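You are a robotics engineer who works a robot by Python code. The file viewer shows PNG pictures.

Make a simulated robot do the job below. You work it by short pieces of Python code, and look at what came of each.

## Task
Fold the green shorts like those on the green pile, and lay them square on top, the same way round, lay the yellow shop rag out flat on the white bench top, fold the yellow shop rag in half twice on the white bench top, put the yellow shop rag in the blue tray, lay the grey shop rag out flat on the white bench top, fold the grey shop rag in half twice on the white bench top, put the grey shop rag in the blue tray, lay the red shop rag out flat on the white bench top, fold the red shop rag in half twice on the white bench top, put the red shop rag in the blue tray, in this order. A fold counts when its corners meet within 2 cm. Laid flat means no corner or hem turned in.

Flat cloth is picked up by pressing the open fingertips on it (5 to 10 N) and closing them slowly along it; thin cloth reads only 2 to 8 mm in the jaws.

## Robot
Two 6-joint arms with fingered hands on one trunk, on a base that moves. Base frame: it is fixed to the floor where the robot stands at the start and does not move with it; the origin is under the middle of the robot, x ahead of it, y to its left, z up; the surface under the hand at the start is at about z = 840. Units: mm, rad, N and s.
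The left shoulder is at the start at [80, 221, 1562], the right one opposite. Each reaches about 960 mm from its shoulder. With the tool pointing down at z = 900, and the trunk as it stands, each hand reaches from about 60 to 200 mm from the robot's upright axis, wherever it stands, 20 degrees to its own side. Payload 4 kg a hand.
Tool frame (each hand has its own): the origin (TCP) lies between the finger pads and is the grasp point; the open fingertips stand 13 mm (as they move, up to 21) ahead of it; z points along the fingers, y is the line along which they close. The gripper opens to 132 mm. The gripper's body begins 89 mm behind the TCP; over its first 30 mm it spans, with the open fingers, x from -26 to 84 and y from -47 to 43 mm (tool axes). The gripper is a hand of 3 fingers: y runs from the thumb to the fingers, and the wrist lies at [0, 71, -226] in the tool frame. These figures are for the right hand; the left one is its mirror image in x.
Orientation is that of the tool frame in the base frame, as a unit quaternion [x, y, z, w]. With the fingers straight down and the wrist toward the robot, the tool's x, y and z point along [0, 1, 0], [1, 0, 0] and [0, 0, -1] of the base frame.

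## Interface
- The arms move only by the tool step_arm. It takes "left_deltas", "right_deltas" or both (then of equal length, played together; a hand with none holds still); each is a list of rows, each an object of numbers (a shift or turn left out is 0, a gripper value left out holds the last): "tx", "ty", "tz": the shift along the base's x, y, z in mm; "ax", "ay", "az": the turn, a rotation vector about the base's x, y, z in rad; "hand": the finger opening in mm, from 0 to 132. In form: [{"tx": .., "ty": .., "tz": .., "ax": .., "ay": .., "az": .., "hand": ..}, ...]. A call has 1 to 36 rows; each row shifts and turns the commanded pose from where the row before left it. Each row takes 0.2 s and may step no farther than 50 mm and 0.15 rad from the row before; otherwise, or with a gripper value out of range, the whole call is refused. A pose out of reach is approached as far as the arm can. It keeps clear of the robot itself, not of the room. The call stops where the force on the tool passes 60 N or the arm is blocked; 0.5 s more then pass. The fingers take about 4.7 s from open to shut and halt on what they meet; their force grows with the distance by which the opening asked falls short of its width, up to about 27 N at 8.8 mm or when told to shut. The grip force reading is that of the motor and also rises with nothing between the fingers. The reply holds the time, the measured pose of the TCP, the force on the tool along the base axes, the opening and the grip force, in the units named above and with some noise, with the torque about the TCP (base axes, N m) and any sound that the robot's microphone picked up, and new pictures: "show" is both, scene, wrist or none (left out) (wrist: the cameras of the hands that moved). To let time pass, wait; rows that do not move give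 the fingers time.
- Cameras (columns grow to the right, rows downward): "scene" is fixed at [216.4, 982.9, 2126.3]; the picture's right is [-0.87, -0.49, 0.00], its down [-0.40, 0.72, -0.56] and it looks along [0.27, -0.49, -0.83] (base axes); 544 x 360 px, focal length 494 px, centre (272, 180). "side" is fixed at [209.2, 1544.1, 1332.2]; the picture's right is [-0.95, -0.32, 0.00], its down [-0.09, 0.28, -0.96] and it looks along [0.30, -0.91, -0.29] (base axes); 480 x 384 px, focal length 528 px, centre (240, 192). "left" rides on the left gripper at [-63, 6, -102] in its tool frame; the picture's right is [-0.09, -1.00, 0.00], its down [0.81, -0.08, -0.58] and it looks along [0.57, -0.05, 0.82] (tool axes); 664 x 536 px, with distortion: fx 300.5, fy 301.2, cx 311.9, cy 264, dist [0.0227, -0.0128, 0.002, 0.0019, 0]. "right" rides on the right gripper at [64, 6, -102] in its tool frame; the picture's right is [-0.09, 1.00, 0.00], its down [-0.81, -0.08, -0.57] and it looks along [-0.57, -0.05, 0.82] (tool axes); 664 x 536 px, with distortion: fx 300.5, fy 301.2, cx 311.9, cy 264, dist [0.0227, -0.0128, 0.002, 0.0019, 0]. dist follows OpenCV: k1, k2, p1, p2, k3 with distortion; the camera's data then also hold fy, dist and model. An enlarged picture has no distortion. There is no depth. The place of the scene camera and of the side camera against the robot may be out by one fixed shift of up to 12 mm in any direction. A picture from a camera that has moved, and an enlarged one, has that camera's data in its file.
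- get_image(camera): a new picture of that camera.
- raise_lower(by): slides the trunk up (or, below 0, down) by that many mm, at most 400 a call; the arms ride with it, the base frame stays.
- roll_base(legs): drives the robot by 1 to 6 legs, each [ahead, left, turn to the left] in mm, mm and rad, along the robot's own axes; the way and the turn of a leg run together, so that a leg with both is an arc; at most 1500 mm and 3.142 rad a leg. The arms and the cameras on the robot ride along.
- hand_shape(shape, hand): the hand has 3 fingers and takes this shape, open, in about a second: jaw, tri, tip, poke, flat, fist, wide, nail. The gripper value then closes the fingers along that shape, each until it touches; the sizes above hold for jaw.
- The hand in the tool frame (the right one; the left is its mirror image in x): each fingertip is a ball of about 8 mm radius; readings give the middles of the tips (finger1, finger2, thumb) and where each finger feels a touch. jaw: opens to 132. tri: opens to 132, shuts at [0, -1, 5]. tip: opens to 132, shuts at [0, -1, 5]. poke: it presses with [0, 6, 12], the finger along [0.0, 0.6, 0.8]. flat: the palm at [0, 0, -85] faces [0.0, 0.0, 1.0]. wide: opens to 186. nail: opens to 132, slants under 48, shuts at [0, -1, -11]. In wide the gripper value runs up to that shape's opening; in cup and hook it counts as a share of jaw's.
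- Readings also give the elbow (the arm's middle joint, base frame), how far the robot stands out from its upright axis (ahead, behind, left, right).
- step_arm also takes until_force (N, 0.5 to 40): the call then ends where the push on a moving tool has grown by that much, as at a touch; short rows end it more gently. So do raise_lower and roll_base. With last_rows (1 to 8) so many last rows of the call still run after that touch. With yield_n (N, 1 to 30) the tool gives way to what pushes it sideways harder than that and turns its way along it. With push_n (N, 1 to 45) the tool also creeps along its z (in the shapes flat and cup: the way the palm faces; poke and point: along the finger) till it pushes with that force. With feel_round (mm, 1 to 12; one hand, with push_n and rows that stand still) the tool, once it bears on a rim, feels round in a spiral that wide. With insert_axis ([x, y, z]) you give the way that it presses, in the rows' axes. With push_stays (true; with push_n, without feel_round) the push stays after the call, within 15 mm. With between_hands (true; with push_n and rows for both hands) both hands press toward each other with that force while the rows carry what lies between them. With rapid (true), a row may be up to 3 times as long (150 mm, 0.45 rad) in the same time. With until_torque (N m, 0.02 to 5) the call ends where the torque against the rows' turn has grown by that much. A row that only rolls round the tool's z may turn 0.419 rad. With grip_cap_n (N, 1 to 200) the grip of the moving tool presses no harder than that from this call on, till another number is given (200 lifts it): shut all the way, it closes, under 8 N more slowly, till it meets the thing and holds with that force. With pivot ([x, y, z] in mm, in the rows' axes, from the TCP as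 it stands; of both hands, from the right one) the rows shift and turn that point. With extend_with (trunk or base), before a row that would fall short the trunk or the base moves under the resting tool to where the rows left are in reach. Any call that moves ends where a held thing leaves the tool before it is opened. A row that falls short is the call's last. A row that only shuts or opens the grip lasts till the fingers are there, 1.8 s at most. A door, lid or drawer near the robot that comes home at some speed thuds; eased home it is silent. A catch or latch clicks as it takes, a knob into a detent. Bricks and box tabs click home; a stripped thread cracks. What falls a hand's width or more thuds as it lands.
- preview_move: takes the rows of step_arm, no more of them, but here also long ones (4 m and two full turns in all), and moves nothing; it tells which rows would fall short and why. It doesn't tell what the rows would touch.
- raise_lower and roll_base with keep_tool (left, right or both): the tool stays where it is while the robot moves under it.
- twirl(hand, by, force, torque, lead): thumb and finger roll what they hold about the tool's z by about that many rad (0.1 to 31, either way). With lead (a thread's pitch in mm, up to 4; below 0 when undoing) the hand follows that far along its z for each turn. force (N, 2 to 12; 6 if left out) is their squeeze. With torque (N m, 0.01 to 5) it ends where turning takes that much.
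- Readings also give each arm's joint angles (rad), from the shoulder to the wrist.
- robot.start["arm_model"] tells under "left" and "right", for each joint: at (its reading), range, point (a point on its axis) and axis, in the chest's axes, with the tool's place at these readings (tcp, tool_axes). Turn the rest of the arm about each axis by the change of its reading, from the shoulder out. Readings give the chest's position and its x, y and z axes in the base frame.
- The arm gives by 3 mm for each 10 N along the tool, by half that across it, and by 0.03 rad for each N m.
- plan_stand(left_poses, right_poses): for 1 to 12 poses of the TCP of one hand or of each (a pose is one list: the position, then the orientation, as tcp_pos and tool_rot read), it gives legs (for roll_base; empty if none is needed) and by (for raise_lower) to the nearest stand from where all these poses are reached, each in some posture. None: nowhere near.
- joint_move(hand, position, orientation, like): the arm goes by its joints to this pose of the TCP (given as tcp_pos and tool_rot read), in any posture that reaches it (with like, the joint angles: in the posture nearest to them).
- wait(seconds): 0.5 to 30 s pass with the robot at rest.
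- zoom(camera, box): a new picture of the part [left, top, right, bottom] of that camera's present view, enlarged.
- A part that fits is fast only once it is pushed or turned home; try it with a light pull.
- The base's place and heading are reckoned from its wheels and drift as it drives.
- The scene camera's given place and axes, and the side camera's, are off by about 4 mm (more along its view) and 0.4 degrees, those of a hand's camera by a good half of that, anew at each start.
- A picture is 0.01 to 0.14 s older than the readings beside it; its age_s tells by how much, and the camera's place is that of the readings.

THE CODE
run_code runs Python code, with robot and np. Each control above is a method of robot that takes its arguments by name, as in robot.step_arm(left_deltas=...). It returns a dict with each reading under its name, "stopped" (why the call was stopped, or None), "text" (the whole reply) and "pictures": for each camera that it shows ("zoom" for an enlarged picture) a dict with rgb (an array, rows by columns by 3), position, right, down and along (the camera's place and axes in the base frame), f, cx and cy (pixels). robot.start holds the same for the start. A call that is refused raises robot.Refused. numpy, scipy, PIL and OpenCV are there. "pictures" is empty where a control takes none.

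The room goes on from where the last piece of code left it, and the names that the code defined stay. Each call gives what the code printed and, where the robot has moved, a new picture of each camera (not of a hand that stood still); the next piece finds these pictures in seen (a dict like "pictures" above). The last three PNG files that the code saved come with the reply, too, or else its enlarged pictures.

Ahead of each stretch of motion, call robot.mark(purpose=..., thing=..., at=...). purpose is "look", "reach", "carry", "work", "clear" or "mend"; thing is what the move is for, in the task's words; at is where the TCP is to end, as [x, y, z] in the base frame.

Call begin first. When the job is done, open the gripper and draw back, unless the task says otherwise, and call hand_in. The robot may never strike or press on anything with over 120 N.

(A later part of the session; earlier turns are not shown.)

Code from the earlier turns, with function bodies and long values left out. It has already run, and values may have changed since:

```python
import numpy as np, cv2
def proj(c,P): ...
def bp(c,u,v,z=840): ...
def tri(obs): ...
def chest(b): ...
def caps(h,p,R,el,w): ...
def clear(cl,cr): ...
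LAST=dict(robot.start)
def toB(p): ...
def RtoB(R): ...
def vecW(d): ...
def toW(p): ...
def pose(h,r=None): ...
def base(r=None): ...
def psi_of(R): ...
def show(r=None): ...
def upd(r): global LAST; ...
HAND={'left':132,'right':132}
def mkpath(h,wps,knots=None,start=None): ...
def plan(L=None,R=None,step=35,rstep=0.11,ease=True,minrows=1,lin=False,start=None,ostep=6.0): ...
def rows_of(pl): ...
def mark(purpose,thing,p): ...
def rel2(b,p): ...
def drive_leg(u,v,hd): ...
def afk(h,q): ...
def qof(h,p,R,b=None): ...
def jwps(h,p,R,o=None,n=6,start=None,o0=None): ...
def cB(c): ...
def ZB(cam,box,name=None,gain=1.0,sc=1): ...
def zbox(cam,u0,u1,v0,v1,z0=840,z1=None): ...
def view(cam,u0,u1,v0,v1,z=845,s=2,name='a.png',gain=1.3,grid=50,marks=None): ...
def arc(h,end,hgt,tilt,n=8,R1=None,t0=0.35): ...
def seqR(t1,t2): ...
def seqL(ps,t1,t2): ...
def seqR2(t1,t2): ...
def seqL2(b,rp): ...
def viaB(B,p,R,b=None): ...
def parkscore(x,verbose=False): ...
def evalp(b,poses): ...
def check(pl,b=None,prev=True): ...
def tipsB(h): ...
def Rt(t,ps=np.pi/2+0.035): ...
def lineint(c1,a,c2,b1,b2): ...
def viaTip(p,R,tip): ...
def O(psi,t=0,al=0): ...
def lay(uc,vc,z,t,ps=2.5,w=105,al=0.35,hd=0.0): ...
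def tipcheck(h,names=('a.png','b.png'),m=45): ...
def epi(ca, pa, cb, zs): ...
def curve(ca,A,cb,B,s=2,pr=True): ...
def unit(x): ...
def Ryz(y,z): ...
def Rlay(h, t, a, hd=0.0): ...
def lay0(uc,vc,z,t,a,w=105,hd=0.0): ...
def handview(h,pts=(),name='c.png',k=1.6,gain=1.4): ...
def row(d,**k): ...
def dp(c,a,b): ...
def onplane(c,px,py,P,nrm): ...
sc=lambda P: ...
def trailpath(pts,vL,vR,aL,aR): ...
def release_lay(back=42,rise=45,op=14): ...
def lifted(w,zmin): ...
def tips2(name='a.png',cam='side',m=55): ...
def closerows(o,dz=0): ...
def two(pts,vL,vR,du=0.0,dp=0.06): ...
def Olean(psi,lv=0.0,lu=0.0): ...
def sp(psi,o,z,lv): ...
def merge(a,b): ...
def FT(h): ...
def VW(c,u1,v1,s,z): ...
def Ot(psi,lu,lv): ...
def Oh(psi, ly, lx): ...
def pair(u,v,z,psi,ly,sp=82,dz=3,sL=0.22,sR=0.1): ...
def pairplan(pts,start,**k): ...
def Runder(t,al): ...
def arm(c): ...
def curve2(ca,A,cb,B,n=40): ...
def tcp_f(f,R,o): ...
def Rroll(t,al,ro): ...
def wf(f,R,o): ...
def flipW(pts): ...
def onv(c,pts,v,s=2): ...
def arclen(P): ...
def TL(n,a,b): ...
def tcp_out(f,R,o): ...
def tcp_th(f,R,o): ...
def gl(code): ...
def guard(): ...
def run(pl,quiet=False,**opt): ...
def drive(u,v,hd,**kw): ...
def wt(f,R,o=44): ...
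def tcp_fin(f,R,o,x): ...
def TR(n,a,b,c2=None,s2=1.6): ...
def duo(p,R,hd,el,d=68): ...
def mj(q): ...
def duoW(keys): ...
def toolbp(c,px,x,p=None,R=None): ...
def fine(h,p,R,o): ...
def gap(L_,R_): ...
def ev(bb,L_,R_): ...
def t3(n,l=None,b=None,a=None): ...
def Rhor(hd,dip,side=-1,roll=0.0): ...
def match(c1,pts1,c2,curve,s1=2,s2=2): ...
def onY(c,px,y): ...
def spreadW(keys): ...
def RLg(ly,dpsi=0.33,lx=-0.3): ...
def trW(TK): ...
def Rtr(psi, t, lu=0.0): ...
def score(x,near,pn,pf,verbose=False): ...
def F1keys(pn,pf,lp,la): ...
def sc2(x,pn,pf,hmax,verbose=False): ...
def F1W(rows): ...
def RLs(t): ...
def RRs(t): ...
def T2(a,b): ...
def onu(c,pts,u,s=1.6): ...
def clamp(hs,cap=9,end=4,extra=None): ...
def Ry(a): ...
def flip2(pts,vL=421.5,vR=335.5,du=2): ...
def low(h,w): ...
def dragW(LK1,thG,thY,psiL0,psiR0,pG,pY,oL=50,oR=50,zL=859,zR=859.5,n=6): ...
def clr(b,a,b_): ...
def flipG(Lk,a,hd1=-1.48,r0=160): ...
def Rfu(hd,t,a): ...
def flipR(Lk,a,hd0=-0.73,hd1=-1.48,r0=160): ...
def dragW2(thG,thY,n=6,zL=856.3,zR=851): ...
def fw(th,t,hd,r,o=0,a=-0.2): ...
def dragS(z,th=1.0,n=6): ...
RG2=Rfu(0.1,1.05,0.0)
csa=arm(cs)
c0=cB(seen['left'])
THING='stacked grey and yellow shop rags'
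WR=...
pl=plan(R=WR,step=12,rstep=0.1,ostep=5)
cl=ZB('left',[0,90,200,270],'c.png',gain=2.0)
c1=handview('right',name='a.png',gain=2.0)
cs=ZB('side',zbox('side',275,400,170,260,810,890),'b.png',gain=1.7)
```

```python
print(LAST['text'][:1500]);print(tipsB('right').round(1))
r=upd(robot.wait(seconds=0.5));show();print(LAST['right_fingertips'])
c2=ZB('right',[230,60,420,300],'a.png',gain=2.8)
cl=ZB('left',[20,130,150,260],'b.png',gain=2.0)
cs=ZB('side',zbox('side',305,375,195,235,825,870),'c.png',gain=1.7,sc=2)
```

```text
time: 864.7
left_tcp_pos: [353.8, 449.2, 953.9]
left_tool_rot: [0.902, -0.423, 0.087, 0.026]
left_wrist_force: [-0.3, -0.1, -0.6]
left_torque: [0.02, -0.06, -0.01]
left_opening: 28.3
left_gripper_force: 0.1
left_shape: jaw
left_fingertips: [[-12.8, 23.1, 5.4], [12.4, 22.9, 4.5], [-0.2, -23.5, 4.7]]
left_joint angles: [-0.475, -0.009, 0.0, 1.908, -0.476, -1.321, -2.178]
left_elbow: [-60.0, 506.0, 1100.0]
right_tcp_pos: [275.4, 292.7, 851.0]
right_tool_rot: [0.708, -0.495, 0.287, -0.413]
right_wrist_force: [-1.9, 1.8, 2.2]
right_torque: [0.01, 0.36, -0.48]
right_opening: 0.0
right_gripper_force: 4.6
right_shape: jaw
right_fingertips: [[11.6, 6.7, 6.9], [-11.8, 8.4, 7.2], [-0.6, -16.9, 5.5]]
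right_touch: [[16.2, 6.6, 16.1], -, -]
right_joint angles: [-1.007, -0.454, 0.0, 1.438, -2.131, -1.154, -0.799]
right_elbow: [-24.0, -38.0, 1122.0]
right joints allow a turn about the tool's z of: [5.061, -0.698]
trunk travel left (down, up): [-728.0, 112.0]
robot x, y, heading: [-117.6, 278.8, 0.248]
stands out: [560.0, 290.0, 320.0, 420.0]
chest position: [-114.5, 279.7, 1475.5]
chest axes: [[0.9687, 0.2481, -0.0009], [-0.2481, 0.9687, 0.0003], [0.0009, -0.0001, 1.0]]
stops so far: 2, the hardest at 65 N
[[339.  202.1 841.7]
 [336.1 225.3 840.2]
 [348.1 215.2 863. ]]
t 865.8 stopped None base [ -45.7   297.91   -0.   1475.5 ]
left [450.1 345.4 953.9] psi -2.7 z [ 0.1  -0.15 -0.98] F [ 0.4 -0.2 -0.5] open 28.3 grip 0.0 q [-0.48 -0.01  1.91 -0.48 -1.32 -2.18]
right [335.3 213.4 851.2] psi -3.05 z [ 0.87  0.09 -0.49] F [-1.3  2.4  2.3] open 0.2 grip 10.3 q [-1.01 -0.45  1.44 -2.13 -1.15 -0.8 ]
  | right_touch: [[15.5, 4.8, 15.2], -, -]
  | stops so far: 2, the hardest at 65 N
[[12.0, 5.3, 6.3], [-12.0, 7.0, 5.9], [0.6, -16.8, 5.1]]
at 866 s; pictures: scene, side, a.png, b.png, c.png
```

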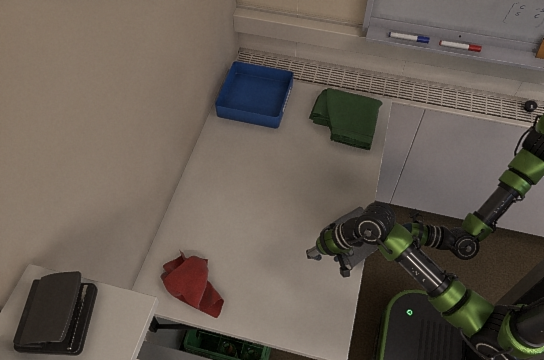

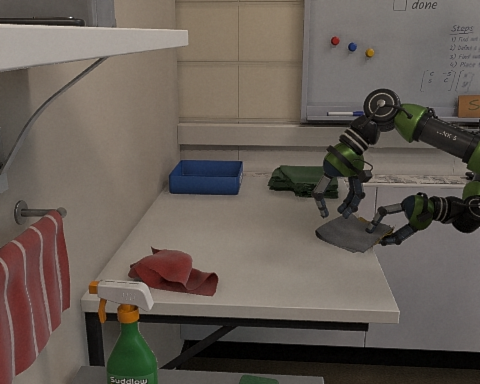

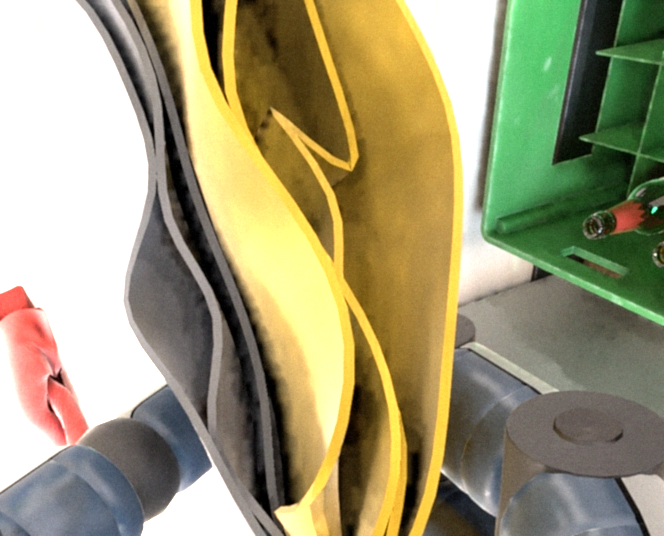

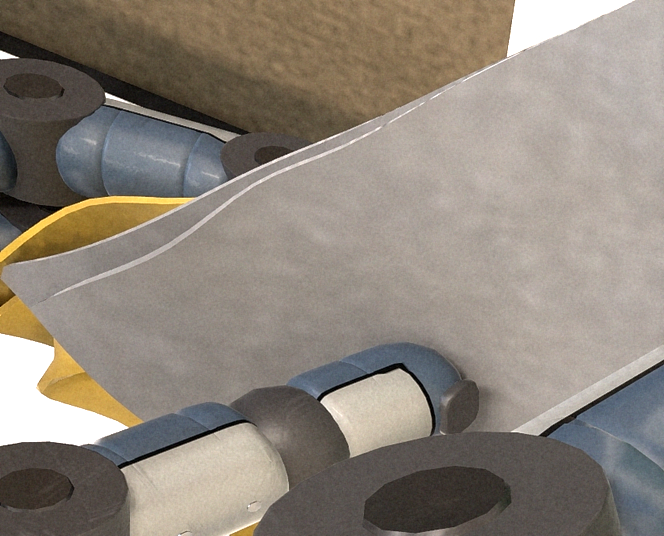

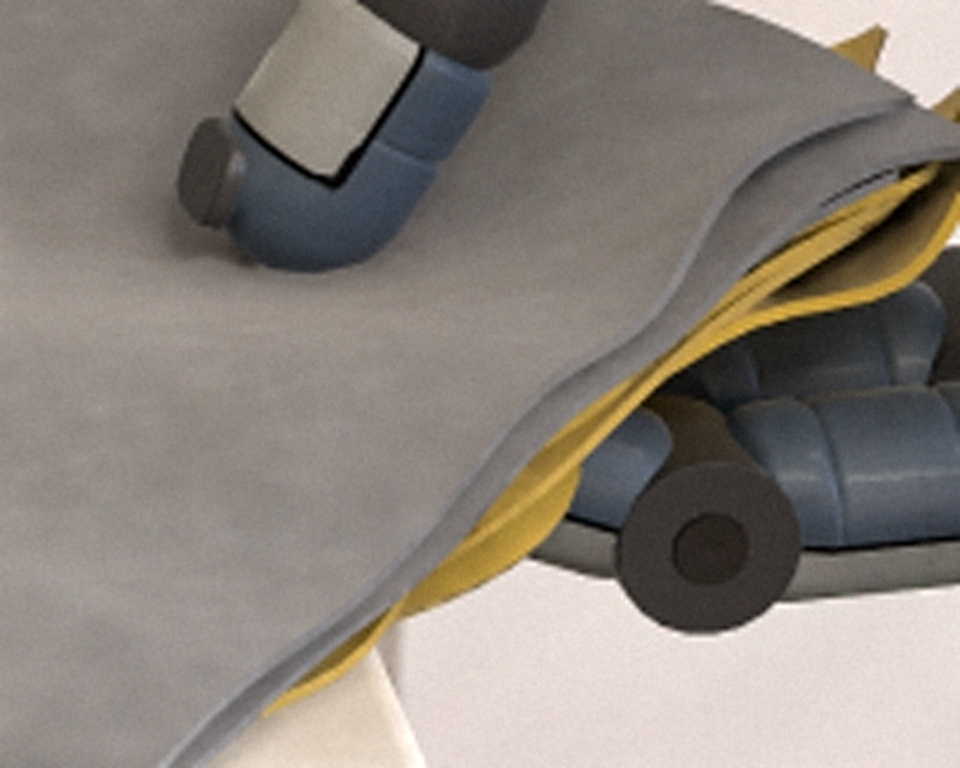

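```python
WR=[((331,213,864),RG2,0),((350,213,915),Rfu(0.1,0.9,0),0),((400,212,985),Rfu(0.0,0.65,0),0),((450,205,1040),Rfu(-0.15,0.45,0),0)]
WL=[((445,400,965),Olean(-2.7,-0.15,0.12),30),((440,450,975),Olean(-2.7,-0.15,0.15),30),((435,480,985),Olean(-2.7,-0.15,0.18),30),((430,500,990),Olean(-2.7,-0.15,0.2),30)]
mark('carry',THING,(804,-224,878))
pl=plan(L=WL,R=WR,step=22,rstep=0.1)
if check(pl): run(pl)
print(LAST['right_fingertips'])
c1=handview('right',name='a.png',gain=1.8)
cs=ZB('side',zbox('side',340,580,150,280,840,1080),'b.png',gain=1.5)
cl=ZB('left',[0,220,330,500],'c.png',gain=1.8)
```

```text
rows 15 margin(row,joint) {'left': (0.4, 15, 2), 'right': (0.39, 14, 2)} clear (155, 0)
every row is in reach
t 870.1 stopped None base [ -45.09  298.68   -0.   1475.5 ]
left [430.6 499.4 990.5] psi -2.69 z [ 0.2  -0.15 -0.97] F [ 0.3  0.  -0.2] open 28.3 grip 0.1 q [-0.06 -0.21  2.19 -0.23 -1.16 -2.56]
right [ 450.9  204.3 1039.2] psi 3.0 z [ 0.43 -0.06 -0.9 ] F [-0.3  1.3  0.2] open 0.5 grip 9.9 q [-0.53 -0.18  2.19 -0.7  -1.08 -2.45]
  | left joints allow a turn about the tool's z of: [0.349, -1.222]
  | right joints allow a turn about the tool's z of: [1.396, -0.349]
  | stops so far: 2, the hardest at 65 N
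[[11.3, 6.6, 5.8], [-12.0, 7.0, 5.9], [0.2, -15.2, 5.4]]
at 870 s; pictures: scene, right, left, side, a.png, b.png, c.png
```

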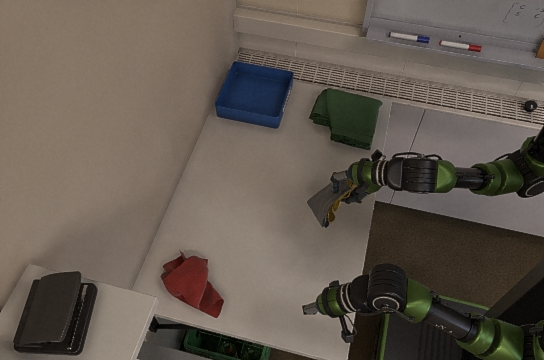

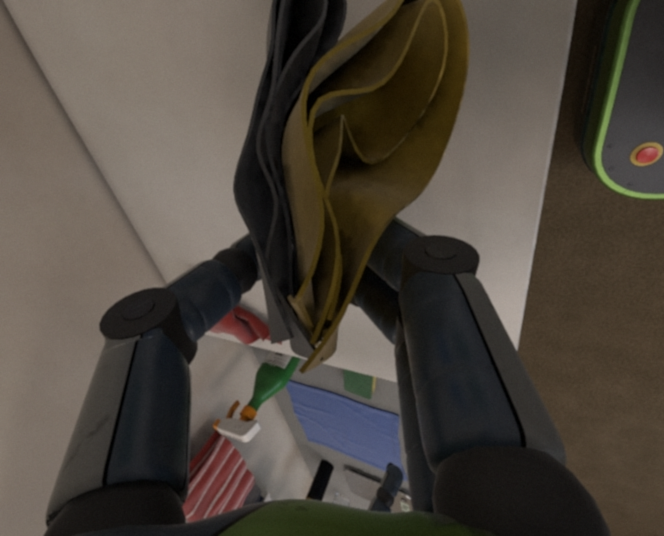

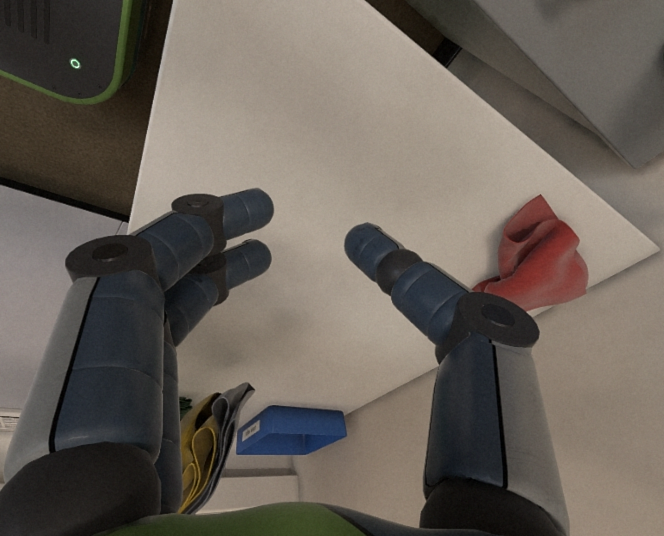

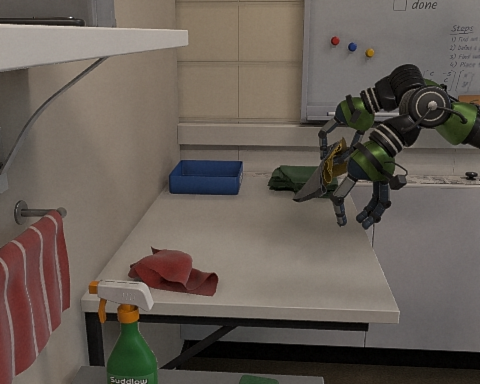

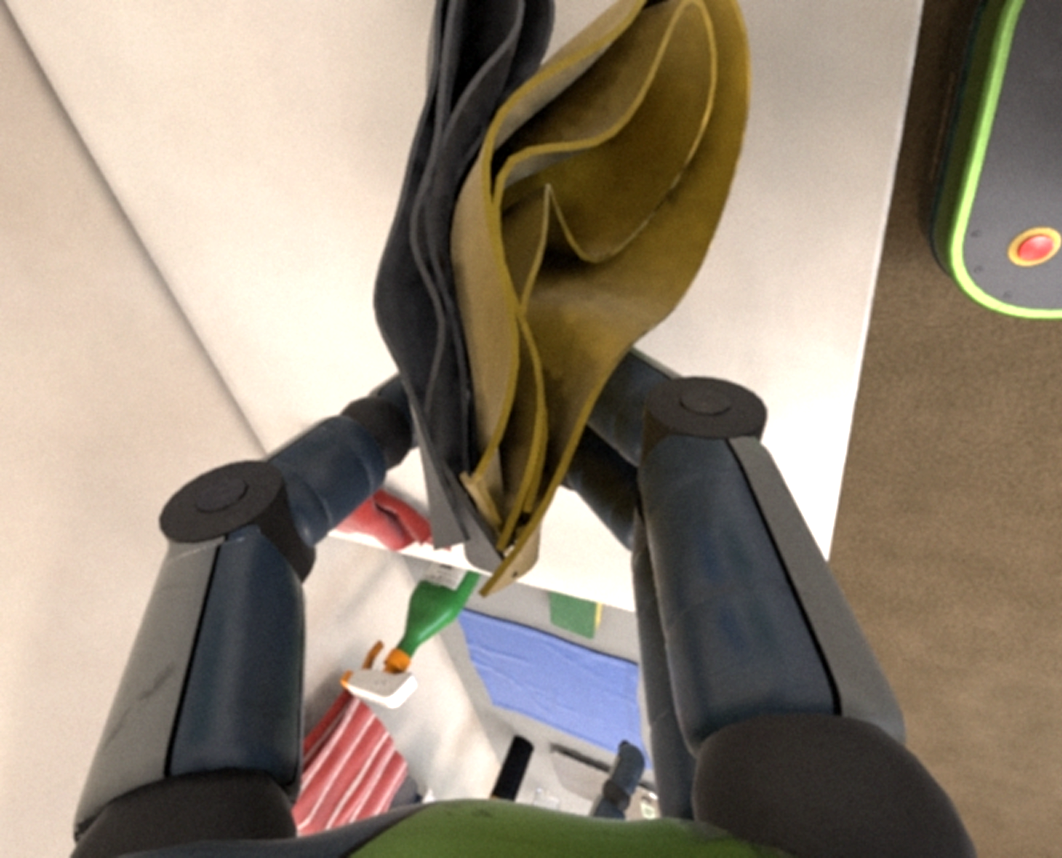

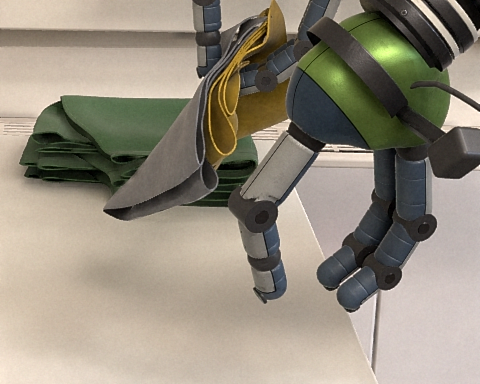

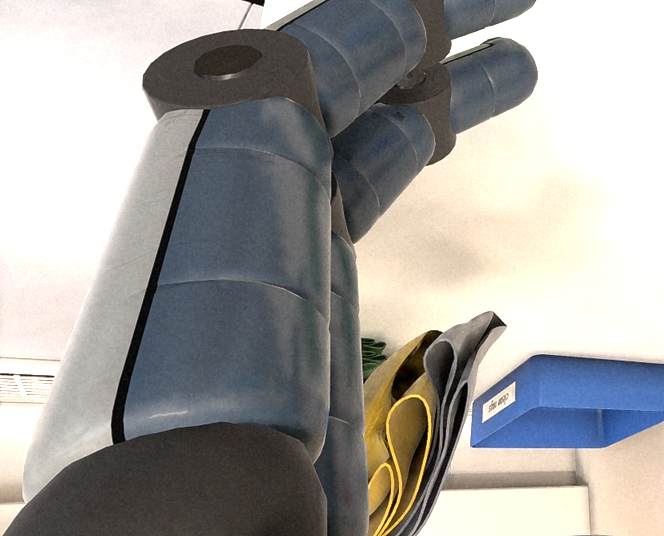

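```python
print('grey tail',tri([(arm(cs),104,211),(cl,497,314)]),'yellow tail',tri([(arm(cs),205,190),(cl,440,331)]))
r=upd(robot.raise_lower(by=60))
drive(220,18,0)
show()
c1=handview('right',name='a.png',gain=1.8)
cs=ZB('side',zbox('side',620,950,-350,0,840,1130),'b.png',gain=1.5)
c5=ZB('scene',zbox('scene',620,950,-360,0,840,1100),'c.png',gain=1.8)
```

```text
grey tail (array([538.9, 164.4, 916.6]), [5.6, 5.6]) yellow tail (array([472.5, 251.2, 962.8]), [4.4, 4.4])
t 874.8 stopped None base [ 224.05   17.14   -0.   1535.3 ]
left [ 699.5  218.4 1050.5] psi -2.69 z [ 0.2  -0.15 -0.97] F [-0.2 -0.3 -0.1] open 28.3 grip 0.1 q [-0.06 -0.21  2.19 -0.23 -1.16 -2.56]
right [ 720.2  -76.5 1099.7] psi 3.0 z [ 0.43 -0.06 -0.9 ] F [-0.   1.1 -0.2] open 0.5 grip 9.8 q [-0.53 -0.18  2.19 -0.7  -1.08 -2.45]
  | stops so far: 2, the hardest at 65 N
t 874.8 stopped None base [ 224.05   17.14   -0.   1535.3 ]
left [ 699.5  218.4 1050.5] psi -2.69 z [ 0.2  -0.15 -0.97] F [-0.2 -0.3 -0.1] open 28.3 grip 0.1 q [-0.06 -0.21  2.19 -0.23 -1.16 -2.56]
right [ 720.2  -76.5 1099.7] psi 3.0 z [ 0.43 -0.06 -0.9 ] F [-0.   1.1 -0.2] open 0.5 grip 9.8 q [-0.53 -0.18  2.19 -0.7  -1.08 -2.45]
  | stops so far: 2, the hardest at 65 N
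at 875 s; pictures: scene, right, left, side, a.png, b.png, c.png
```

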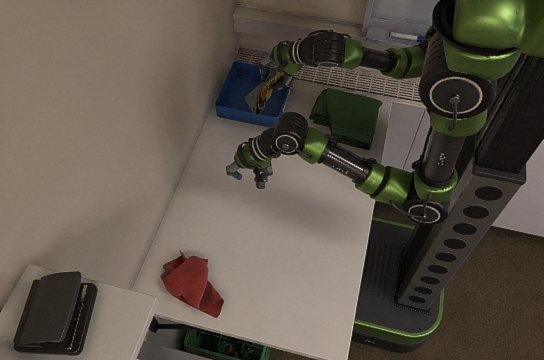

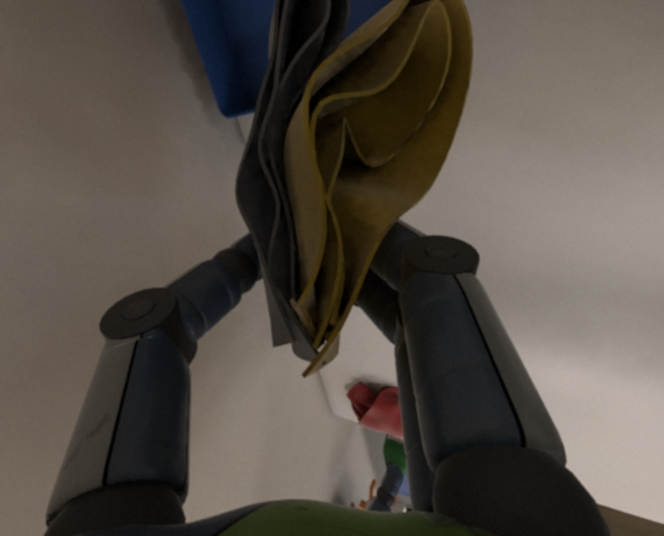

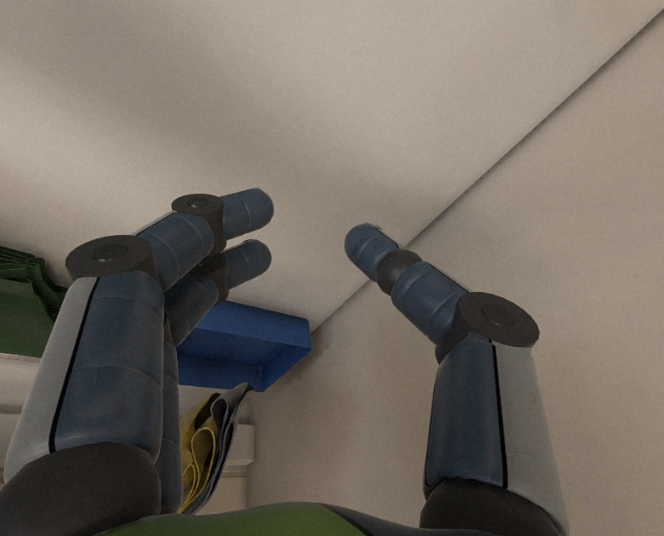

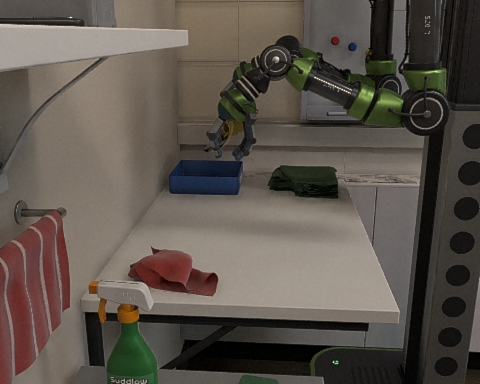

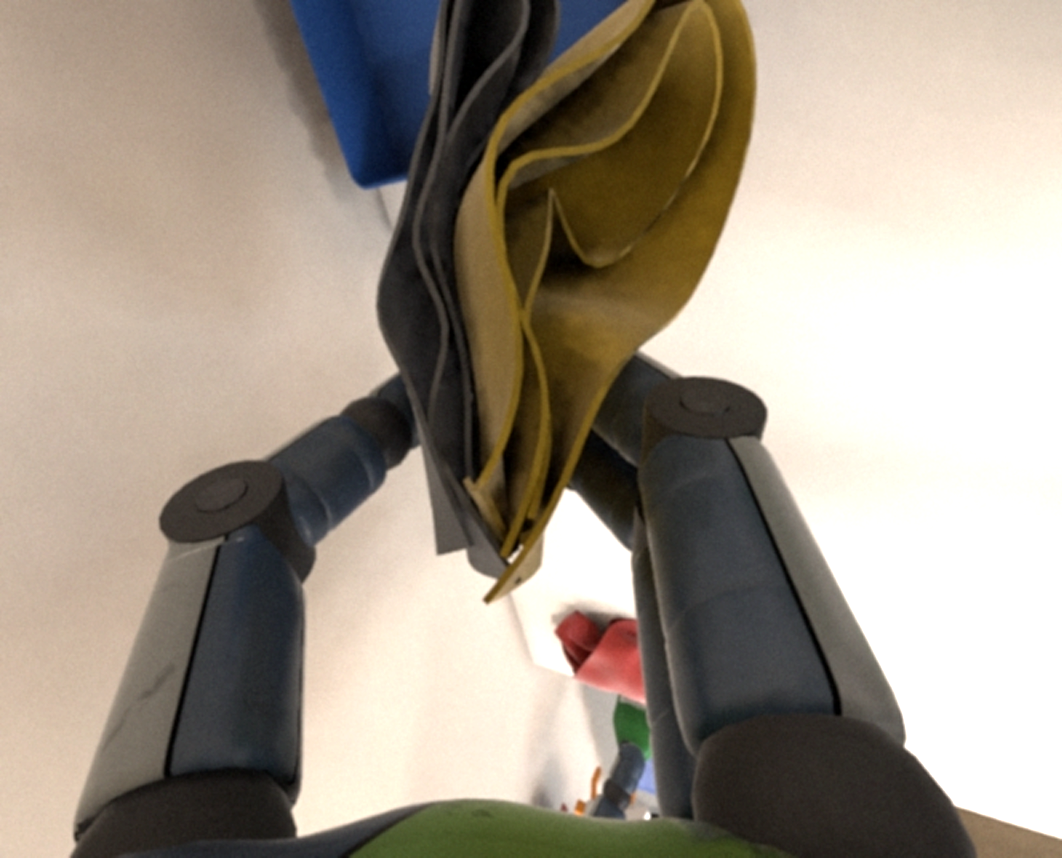

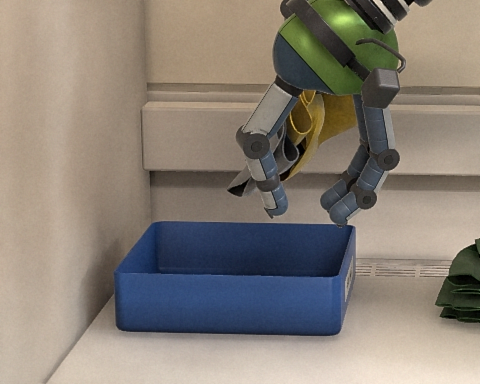

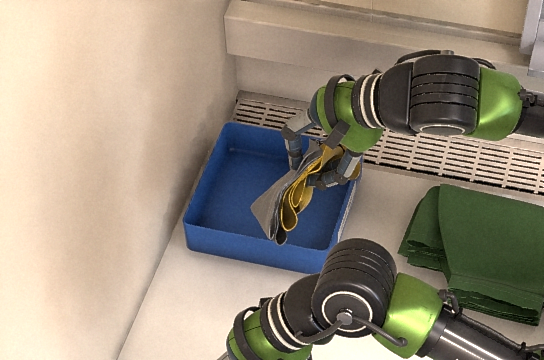

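```python
c0=cB(seen['left']);cr0=cB(seen['right'])
print('left cam rim',bp(c0,311,348,898),bp(c0,263,390,898),'right cam',bp(cr0,227,117,898))
c5a=arm(c5);csa=arm(cs)
print('scene rim',[bp(c5a,x,y,898) for x,y in[(181,220),(224,121),(330,250)]])
print('tail',tri([(c5a,250,208),(csa,228,190)]),tri([(c5a,250,208),(c0,248,383)]))
print('left corner grey',tri([(c5a,280,245),(c0,214,405)]))
print('tips scene',tri([(c5a,294,166),(c0,0,0)]) if False else '', tipsB('right').round(0), proj(c5a,tipsB('right')[2]), proj(c5a,tipsB('left')[2]),proj(csa,tipsB('left')[2]))
```

```text
left cam rim [ 917.7 -118.7  898. ] [ 919.2 -322.6  898. ] right cam [ 920.6 -117.2  898. ]
scene rim [array([ 921.4, -127.8,  898. ]), array([ 920.8, -339. ,  898. ]), array([ 698.7, -125.7,  898. ])]
tail (array([802.7, -95.5, 988.2]), [0.6, 0.6]) (array([ 805.7, -111. ,  972. ]), [2.9, 2.9])
left corner grey (array([ 730.6,    0.7, 1040.4]), [2.6, 2.6])
tips scene  [[ 715.  -87. 1092.]
 [ 718.  -64. 1091.]
 [ 736.  -79. 1101.]] [293.41388992 164.98777271] [237.11252771 388.29762594] [276.22724852 206.29878123]
at 875 s; pictures: none, as the robot has not moved
```

```python
def trayclr(h,w,u0=706,u1=919,v0=-332,v1=-119,rim=899,fl=848):
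    f,r=fine(h,*w);m=f[:,2]-r<rim
    if not m.any(): return 99,round(float((f[:,2]-r).min()-fl))
    f=f[m];r=r[m]
    rr=np.where(f[:,2]>rim,np.sqrt(np.maximum(r**2-(f[:,2]-rim)**2,0)),r)
    dd=np.minimum.reduce([f[:,0]-u0,u1-f[:,0],f[:,1]-v0,v1-f[:,1]])-rr
    return round(float(dd.min())),round(float((f[:,2]-r).min()-fl))
b=base();Lp=(*pose('left'),30)
for w in[((815,-228,1020),Rfu(-0.64,0.7,0),0),((815,-228,950),Rfu(-0.66,0.7,0),0),((796,-209,880),Rfu(-0.72,0.55,0),0),((796,-209,880),Rfu(-0.72,0.7,0),26),((770,-183,885),Rfu(-0.72,0.45,0),30),((760,-173,900),Rfu(-0.72,0.35,0),30)]:
    print(ev(b,Lp,w),trayclr('right',w))
WR=[((770,-160,1075),Rfu(-0.4,0.58,0),0),((808,-221,1025),Rfu(-0.64,0.7,0),0)]
pl=plan(R=WR,step=25,rstep=0.1)
if check(pl): run(pl)
cs=ZB('side',zbox('side',690,950,-340,-110,840,1060),'b.png',gain=1.7)
c5=ZB('scene',zbox('scene',690,940,-345,-110,840,1030),'c.png',gain=1.9)
cl=ZB('left',[150,290,340,440],'a.png',gain=2.0)
```

```text
L0.39/2 R0.89/2 (99, 154)
L0.39/2 R0.97/4 (99, 84)
L0.39/2 R0.92/4 (33, 15)
L0.39/2 R0.76/4 (23, 6)
L0.39/2 R0.97/4 (4, 13)
L0.39/2 R0.93/4 (7, 30)
rows 10 margin(row,joint) {'right': (0.39, 0, 2)} clear (174, 0)
every row is in reach
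t 877.2 stopped None base [ 225.16   16.65   -0.   1535.3 ]
left [ 700.1  218.1 1050.2] psi -2.69 z [ 0.2  -0.15 -0.97] F [-1.   0.2 -0.7] open 28.3 grip 0.0 q [-0.06 -0.21  2.19 -0.23 -1.16 -2.56]
right [ 808.5 -221.4 1024.9] psi 2.5 z [ 0.52 -0.38 -0.76] F [-0.4  1.4  0.5] open 0.5 grip 10.0 q [-0.29 -0.06  1.72 -1.3  -0.96 -1.8 ]
  | right joints allow a turn about the tool's z of: [1.92, -0.698]
  | stops so far: 2, the hardest at 65 N
at 878 s; pictures: scene, right, side, b.png, c.png, a.png
```

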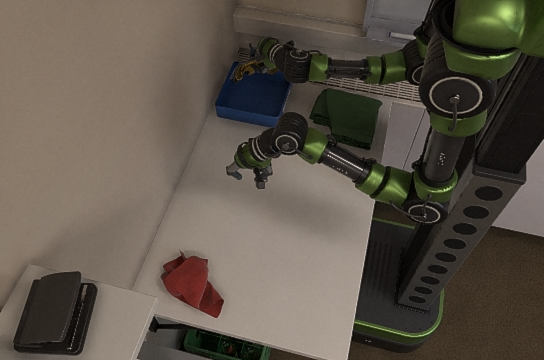

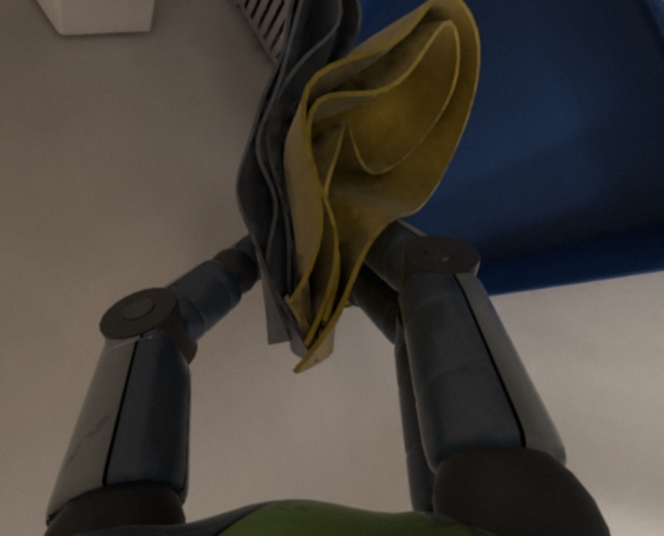

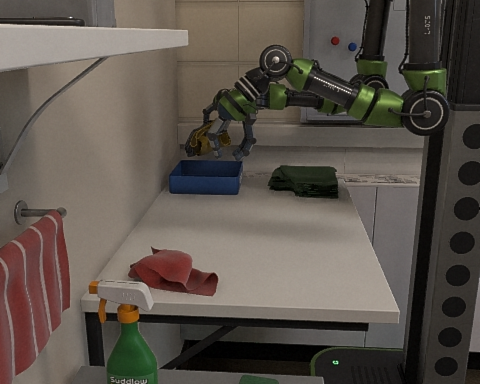

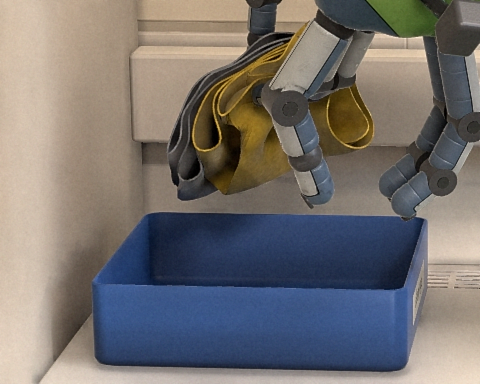

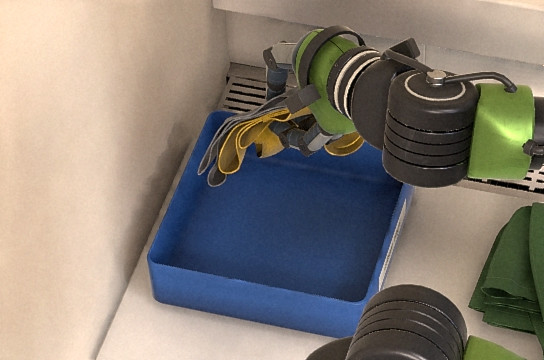

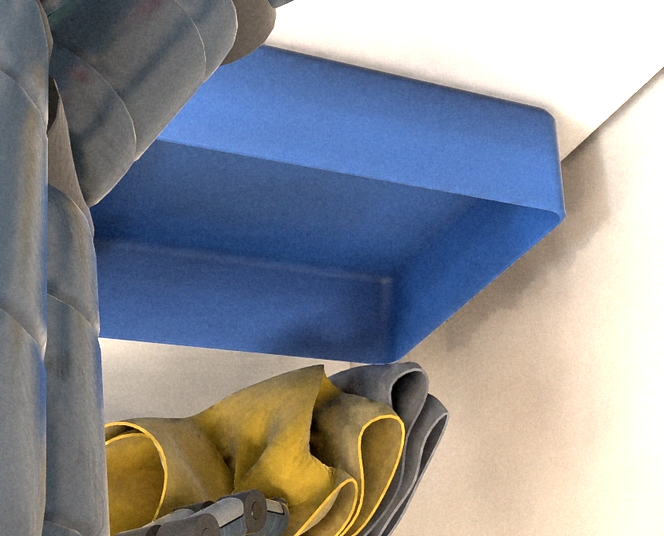

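```python
c5a=arm(c5);csa=arm(cs)
print('y low',tri([(csa,226,194),(cl,323,365)]),tri([(c5a,258,157),(cl,323,365)]))
print('g1',tri([(c5a,213,186),(cl,415,364)]),tri([(csa,180,199),(cl,415,364)]))
print('g2',tri([(c5a,198,174),(cl,445,412)]),tri([(csa,173,183),(cl,445,412)]))
print('y left',tri([(c5a,226,173),(cl,398,416)]),tri([(csa,200,150),(cl,398,416)]))
print('y right',tri([(c5a,340,155),(cl,125,423)]),tri([(csa,360,148),(cl,125,423)]))
```

```text
y low (array([ 839.7, -230.8,  939.8]), [1.0, 1.0]) (array([ 843. , -247.5,  935. ]), [3.2, 3.2])
g1 (array([ 865.7, -181. ,  955.1]), [1.4, 1.4]) (array([ 866.7, -183.3,  949.7]), [4.3, 4.3])
g2 (array([ 875.3, -169.7,  979.4]), [1.4, 1.4]) (array([ 867.9, -156.4,  973.4]), [10.2, 10.2])
y left (array([ 851.5, -174. ,  981.8]), [3.8, 3.8]) (array([ 844.4, -149.2,  988.9]), [0.2, 0.2])
y right (array([ 752. , -234. ,  972.9]), [1.0, 1.0]) (array([ 738. , -177. ,  988.3]), [2.8, 2.8])
at 878 s; pictures: none, as the robot has not moved
```

```python
WR=[((828,-240,985),Rfu(-0.66,0.7,0),0),((833,-244,945),Rfu(-0.68,0.7,0),0),((825,-236,920),Rfu(-0.7,0.7,0),0),((808,-220,896),Rfu(-0.72,0.68,0),0),((794,-207,882),Rfu(-0.72,0.66,0),0)]
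print([trayclr('right',w) for w in WR])
pl=plan(R=WR,step=14,rstep=0.1)
if check(pl): run(pl)
cs=ZB('side',zbox('side',690,950,-340,-110,840,960),'b.png',gain=1.7)
c5=ZB('scene',zbox('scene',690,940,-345,-110,840,930),'c.png',gain=1.9)
c1=handview('right',name='a.png',gain=2.0)
```

```text
[(99, 119), (99, 79), (99, 54), (48, 30), (27, 16)]
rows 15 margin(row,joint) {'right': (0.84, 15, 4)} clear (226, 15)
every row is in reach
t 881.2 stopped None base [ 225.05   16.99   -0.   1535.3 ]
left [ 700.1  218.3 1050.1] psi -2.69 z [ 0.2  -0.15 -0.97] F [ 0.   0.2 -0.6] open 28.3 grip 0.1 q [-0.06 -0.21  2.19 -0.23 -1.16 -2.56]
right [ 793.8 -207.   881.8] psi 2.42 z [ 0.46 -0.41 -0.79] F [-0.4  1.7  1. ] open 0.5 grip 9.8 q [-0.35  0.04  1.2  -1.51 -1.03 -1.32]
  | right joints allow a turn about the tool's z of: [4.887, -0.873]
  | stops so far: 2, the hardest at 65 N
at 881 s; pictures: scene, right, side, b.png, c.png, a.png
```

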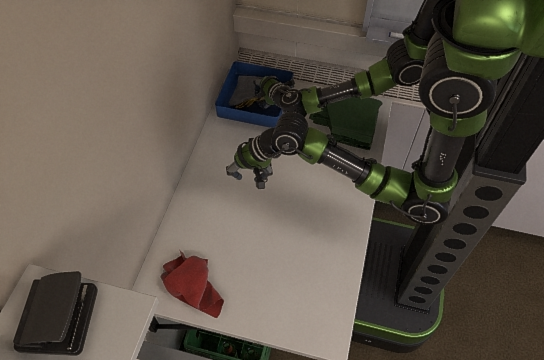

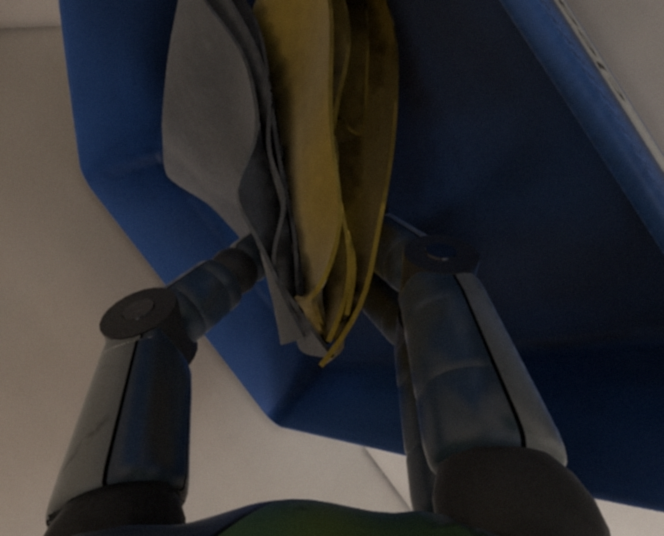

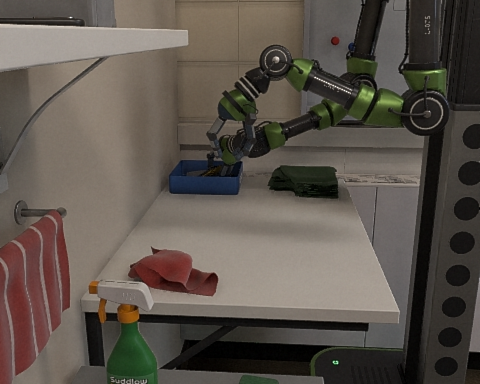

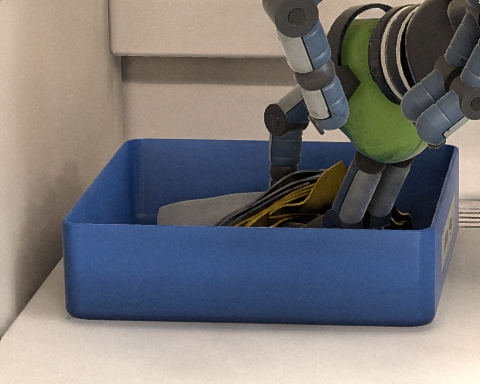

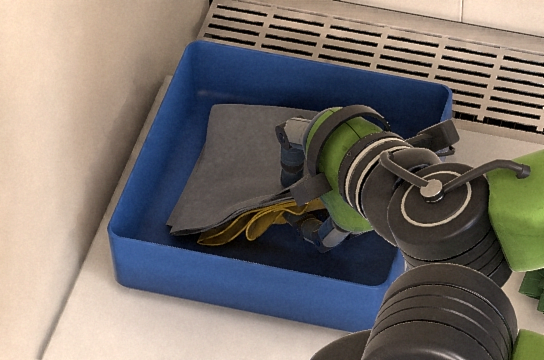

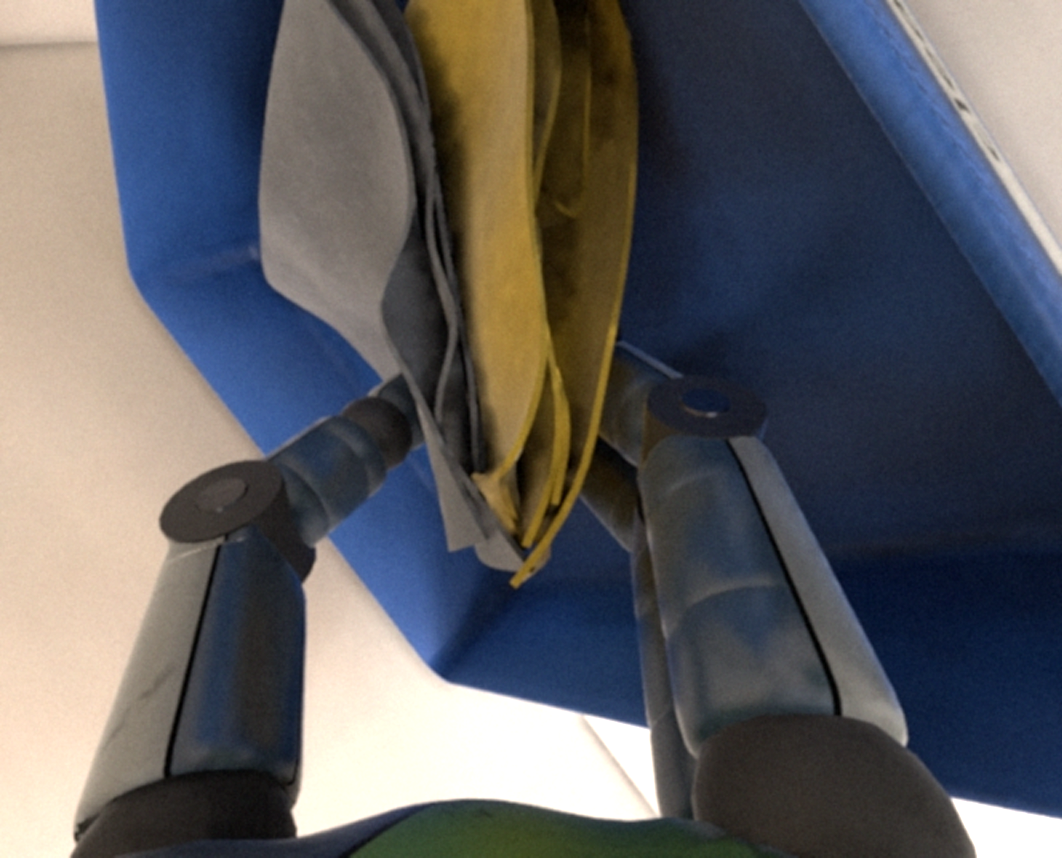

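```python
for t in(0.55,0.4,0.25,0.1):
  for o in(24,32):
    R_=Rfu(-0.76,t,0)
    print(t,o,[(trayclr('right',wf((u,-175+(762-u)*1.0,z),R_,o)),ev(b,Lp,wf((u,-175+(762-u),z),R_,o)).split()[1]) for u,z in[(775,860),(762,860),(755,864),(750,875)]],'thumb z',round(860+(o+17)*np.sin(t)))
```

```text
0.55 24 [((17, 3), 'R0.88/4'), ((4, 3), 'R0.92/4'), ((-1, 7), 'R0.89/4'), ((-4, 18), 'R0.86/4')] thumb z 881
0.55 32 [((19, 3), 'R0.89/4'), ((6, 3), 'R0.92/4'), ((0, 7), 'R0.90/4'), ((-3, 18), 'R0.87/4')] thumb z 886
0.4 24 [((23, 3), 'R0.98/4'), ((10, 3), 'R0.97/4'), ((3, 7), 'R0.94/4'), ((4, 18), 'R0.91/4')] thumb z 876
0.4 32 [((24, 3), 'R0.98/4'), ((11, 3), 'R0.97/4'), ((4, 7), 'R0.94/4'), ((5, 18), 'R0.91/4')] thumb z 879
0.25 24 [((27, 3), 'R1.02/4'), ((14, 3), 'R0.98/4'), ((9, 7), 'R0.96/4'), ((9, 18), 'R0.92/4')] thumb z 870
0.25 32 [((28, 3), 'R1.01/4'), ((15, 3), 'R0.99/4'), ((10, 7), 'R0.96/4'), ((10, 18), 'R0.93/4')] thumb z 872
0.1 24 [((33, 3), 'R0.99/4'), ((20, 3), 'R0.97/4'), ((15, 7), 'R0.94/4'), ((13, 18), 'R0.91/4')] thumb z 864
0.1 32 [((34, 3), 'R0.97/4'), ((21, 3), 'R0.97/4'), ((16, 7), 'R0.95/4'), ((14, 18), 'R0.91/4')] thumb z 865
at 881 s; pictures: none, as the robot has not moved
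```

```python
mark('clear',THING,(765,-170,960))
r=upd(robot.step_arm(right_deltas=[row([0,0,-1.5],hand=24)]));HAND['right']=24
WR=[wf((778,-191,862),Rfu(-0.74,0.56,0),30),wf((766,-179,861.5),Rfu(-0.76,0.44,0),34),wf((757,-170,864),Rfu(-0.76,0.32,0),36),wf((753,-166,885),Rfu(-0.76,0.27,0),36),wf((752,-165,925),Rfu(-0.76,0.27,0),36)]
print([trayclr('right',w) for w in WR],tipsB('right').round(0))
pl=plan(R=WR,step=9,rstep=0.06)
if check(pl): run(pl)
c1=handview('right',name='a.png',gain=2.2)
c5=ZB('scene',zbox('scene',700,925,-340,-120,850,900),'c.png',gain=2.2)
cs=ZB('side',zbox('side',690,950,-340,-110,840,940),'b.png',gain=1.9)
```

```text
[(21, 5), (14, 5), (9, 7), (17, 28), (99, 68)] [[ 777. -209.  866.]
 [ 792. -190.  865.]
 [ 807. -220.  889.]]
rows 15 margin(row,joint) {'right': (0.83, 0, 4)} clear (224, 4)
every row is in reach
t 885.6 stopped None base [ 225.    16.8    0.  1535.3]
left [ 700.1  218.2 1050.2] psi -2.69 z [ 0.2  -0.15 -0.97] F [-0.5 -0.5 -0.9] open 28.3 grip 0.0 q [-0.06 -0.21  2.19 -0.23 -1.16 -2.56]
right [ 769.8 -181.7  936.6] psi 2.38 z [ 0.19 -0.19 -0.96] F [-0.4  1.  -0.1] open 36.3 grip 0.0 q [-0.29  0.02  1.59 -0.89 -1.17 -1.92]
  | right joints allow a turn about the tool's z of: [1.396, -0.698]
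  | stops so far: 2, the hardest at 65 N
at 886 s; pictures: scene, right, side, a.png, c.png, b.png
```

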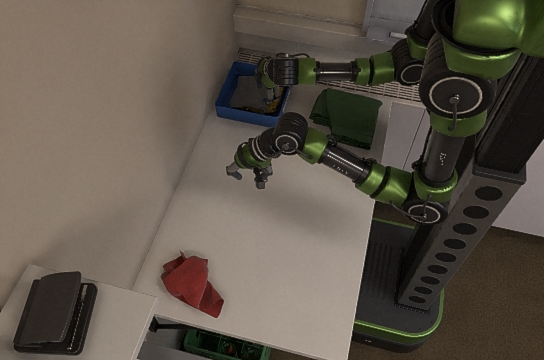

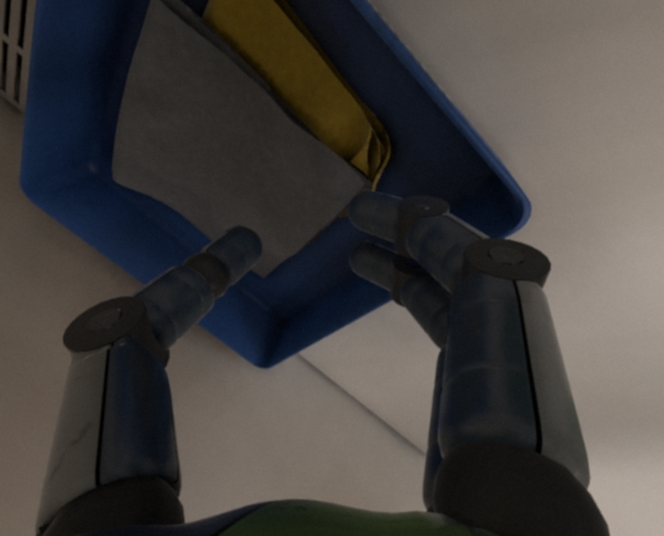

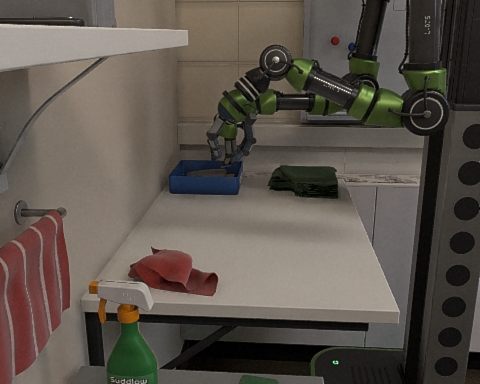

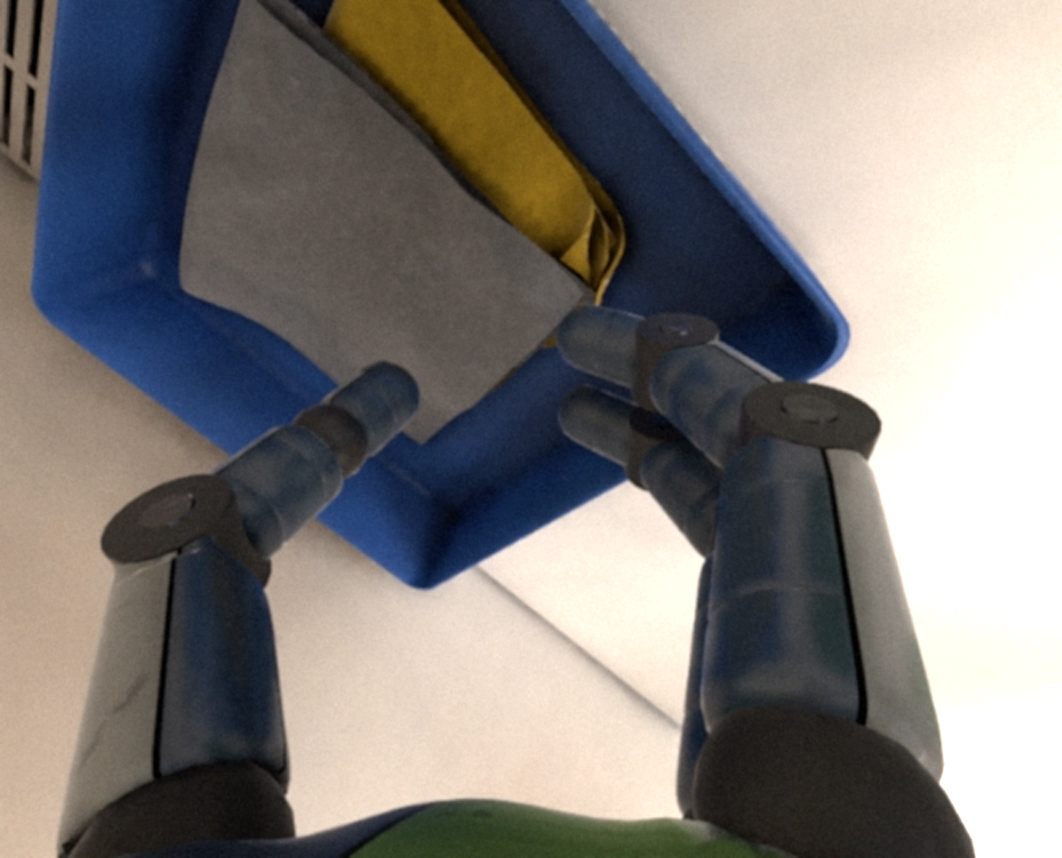

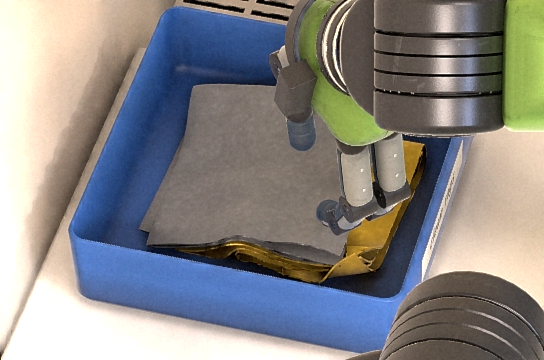

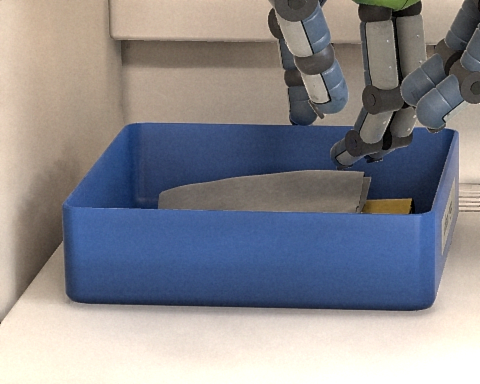

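```python
c1=ZB('right',[320,110,420,215],'a.png',gain=3.6)
c5=ZB('scene',zbox('scene',735,815,-215,-150,850,880),'b.png',gain=2.4,sc=2)
```

```text
at 886 s; pictures: a.png, b.png
```

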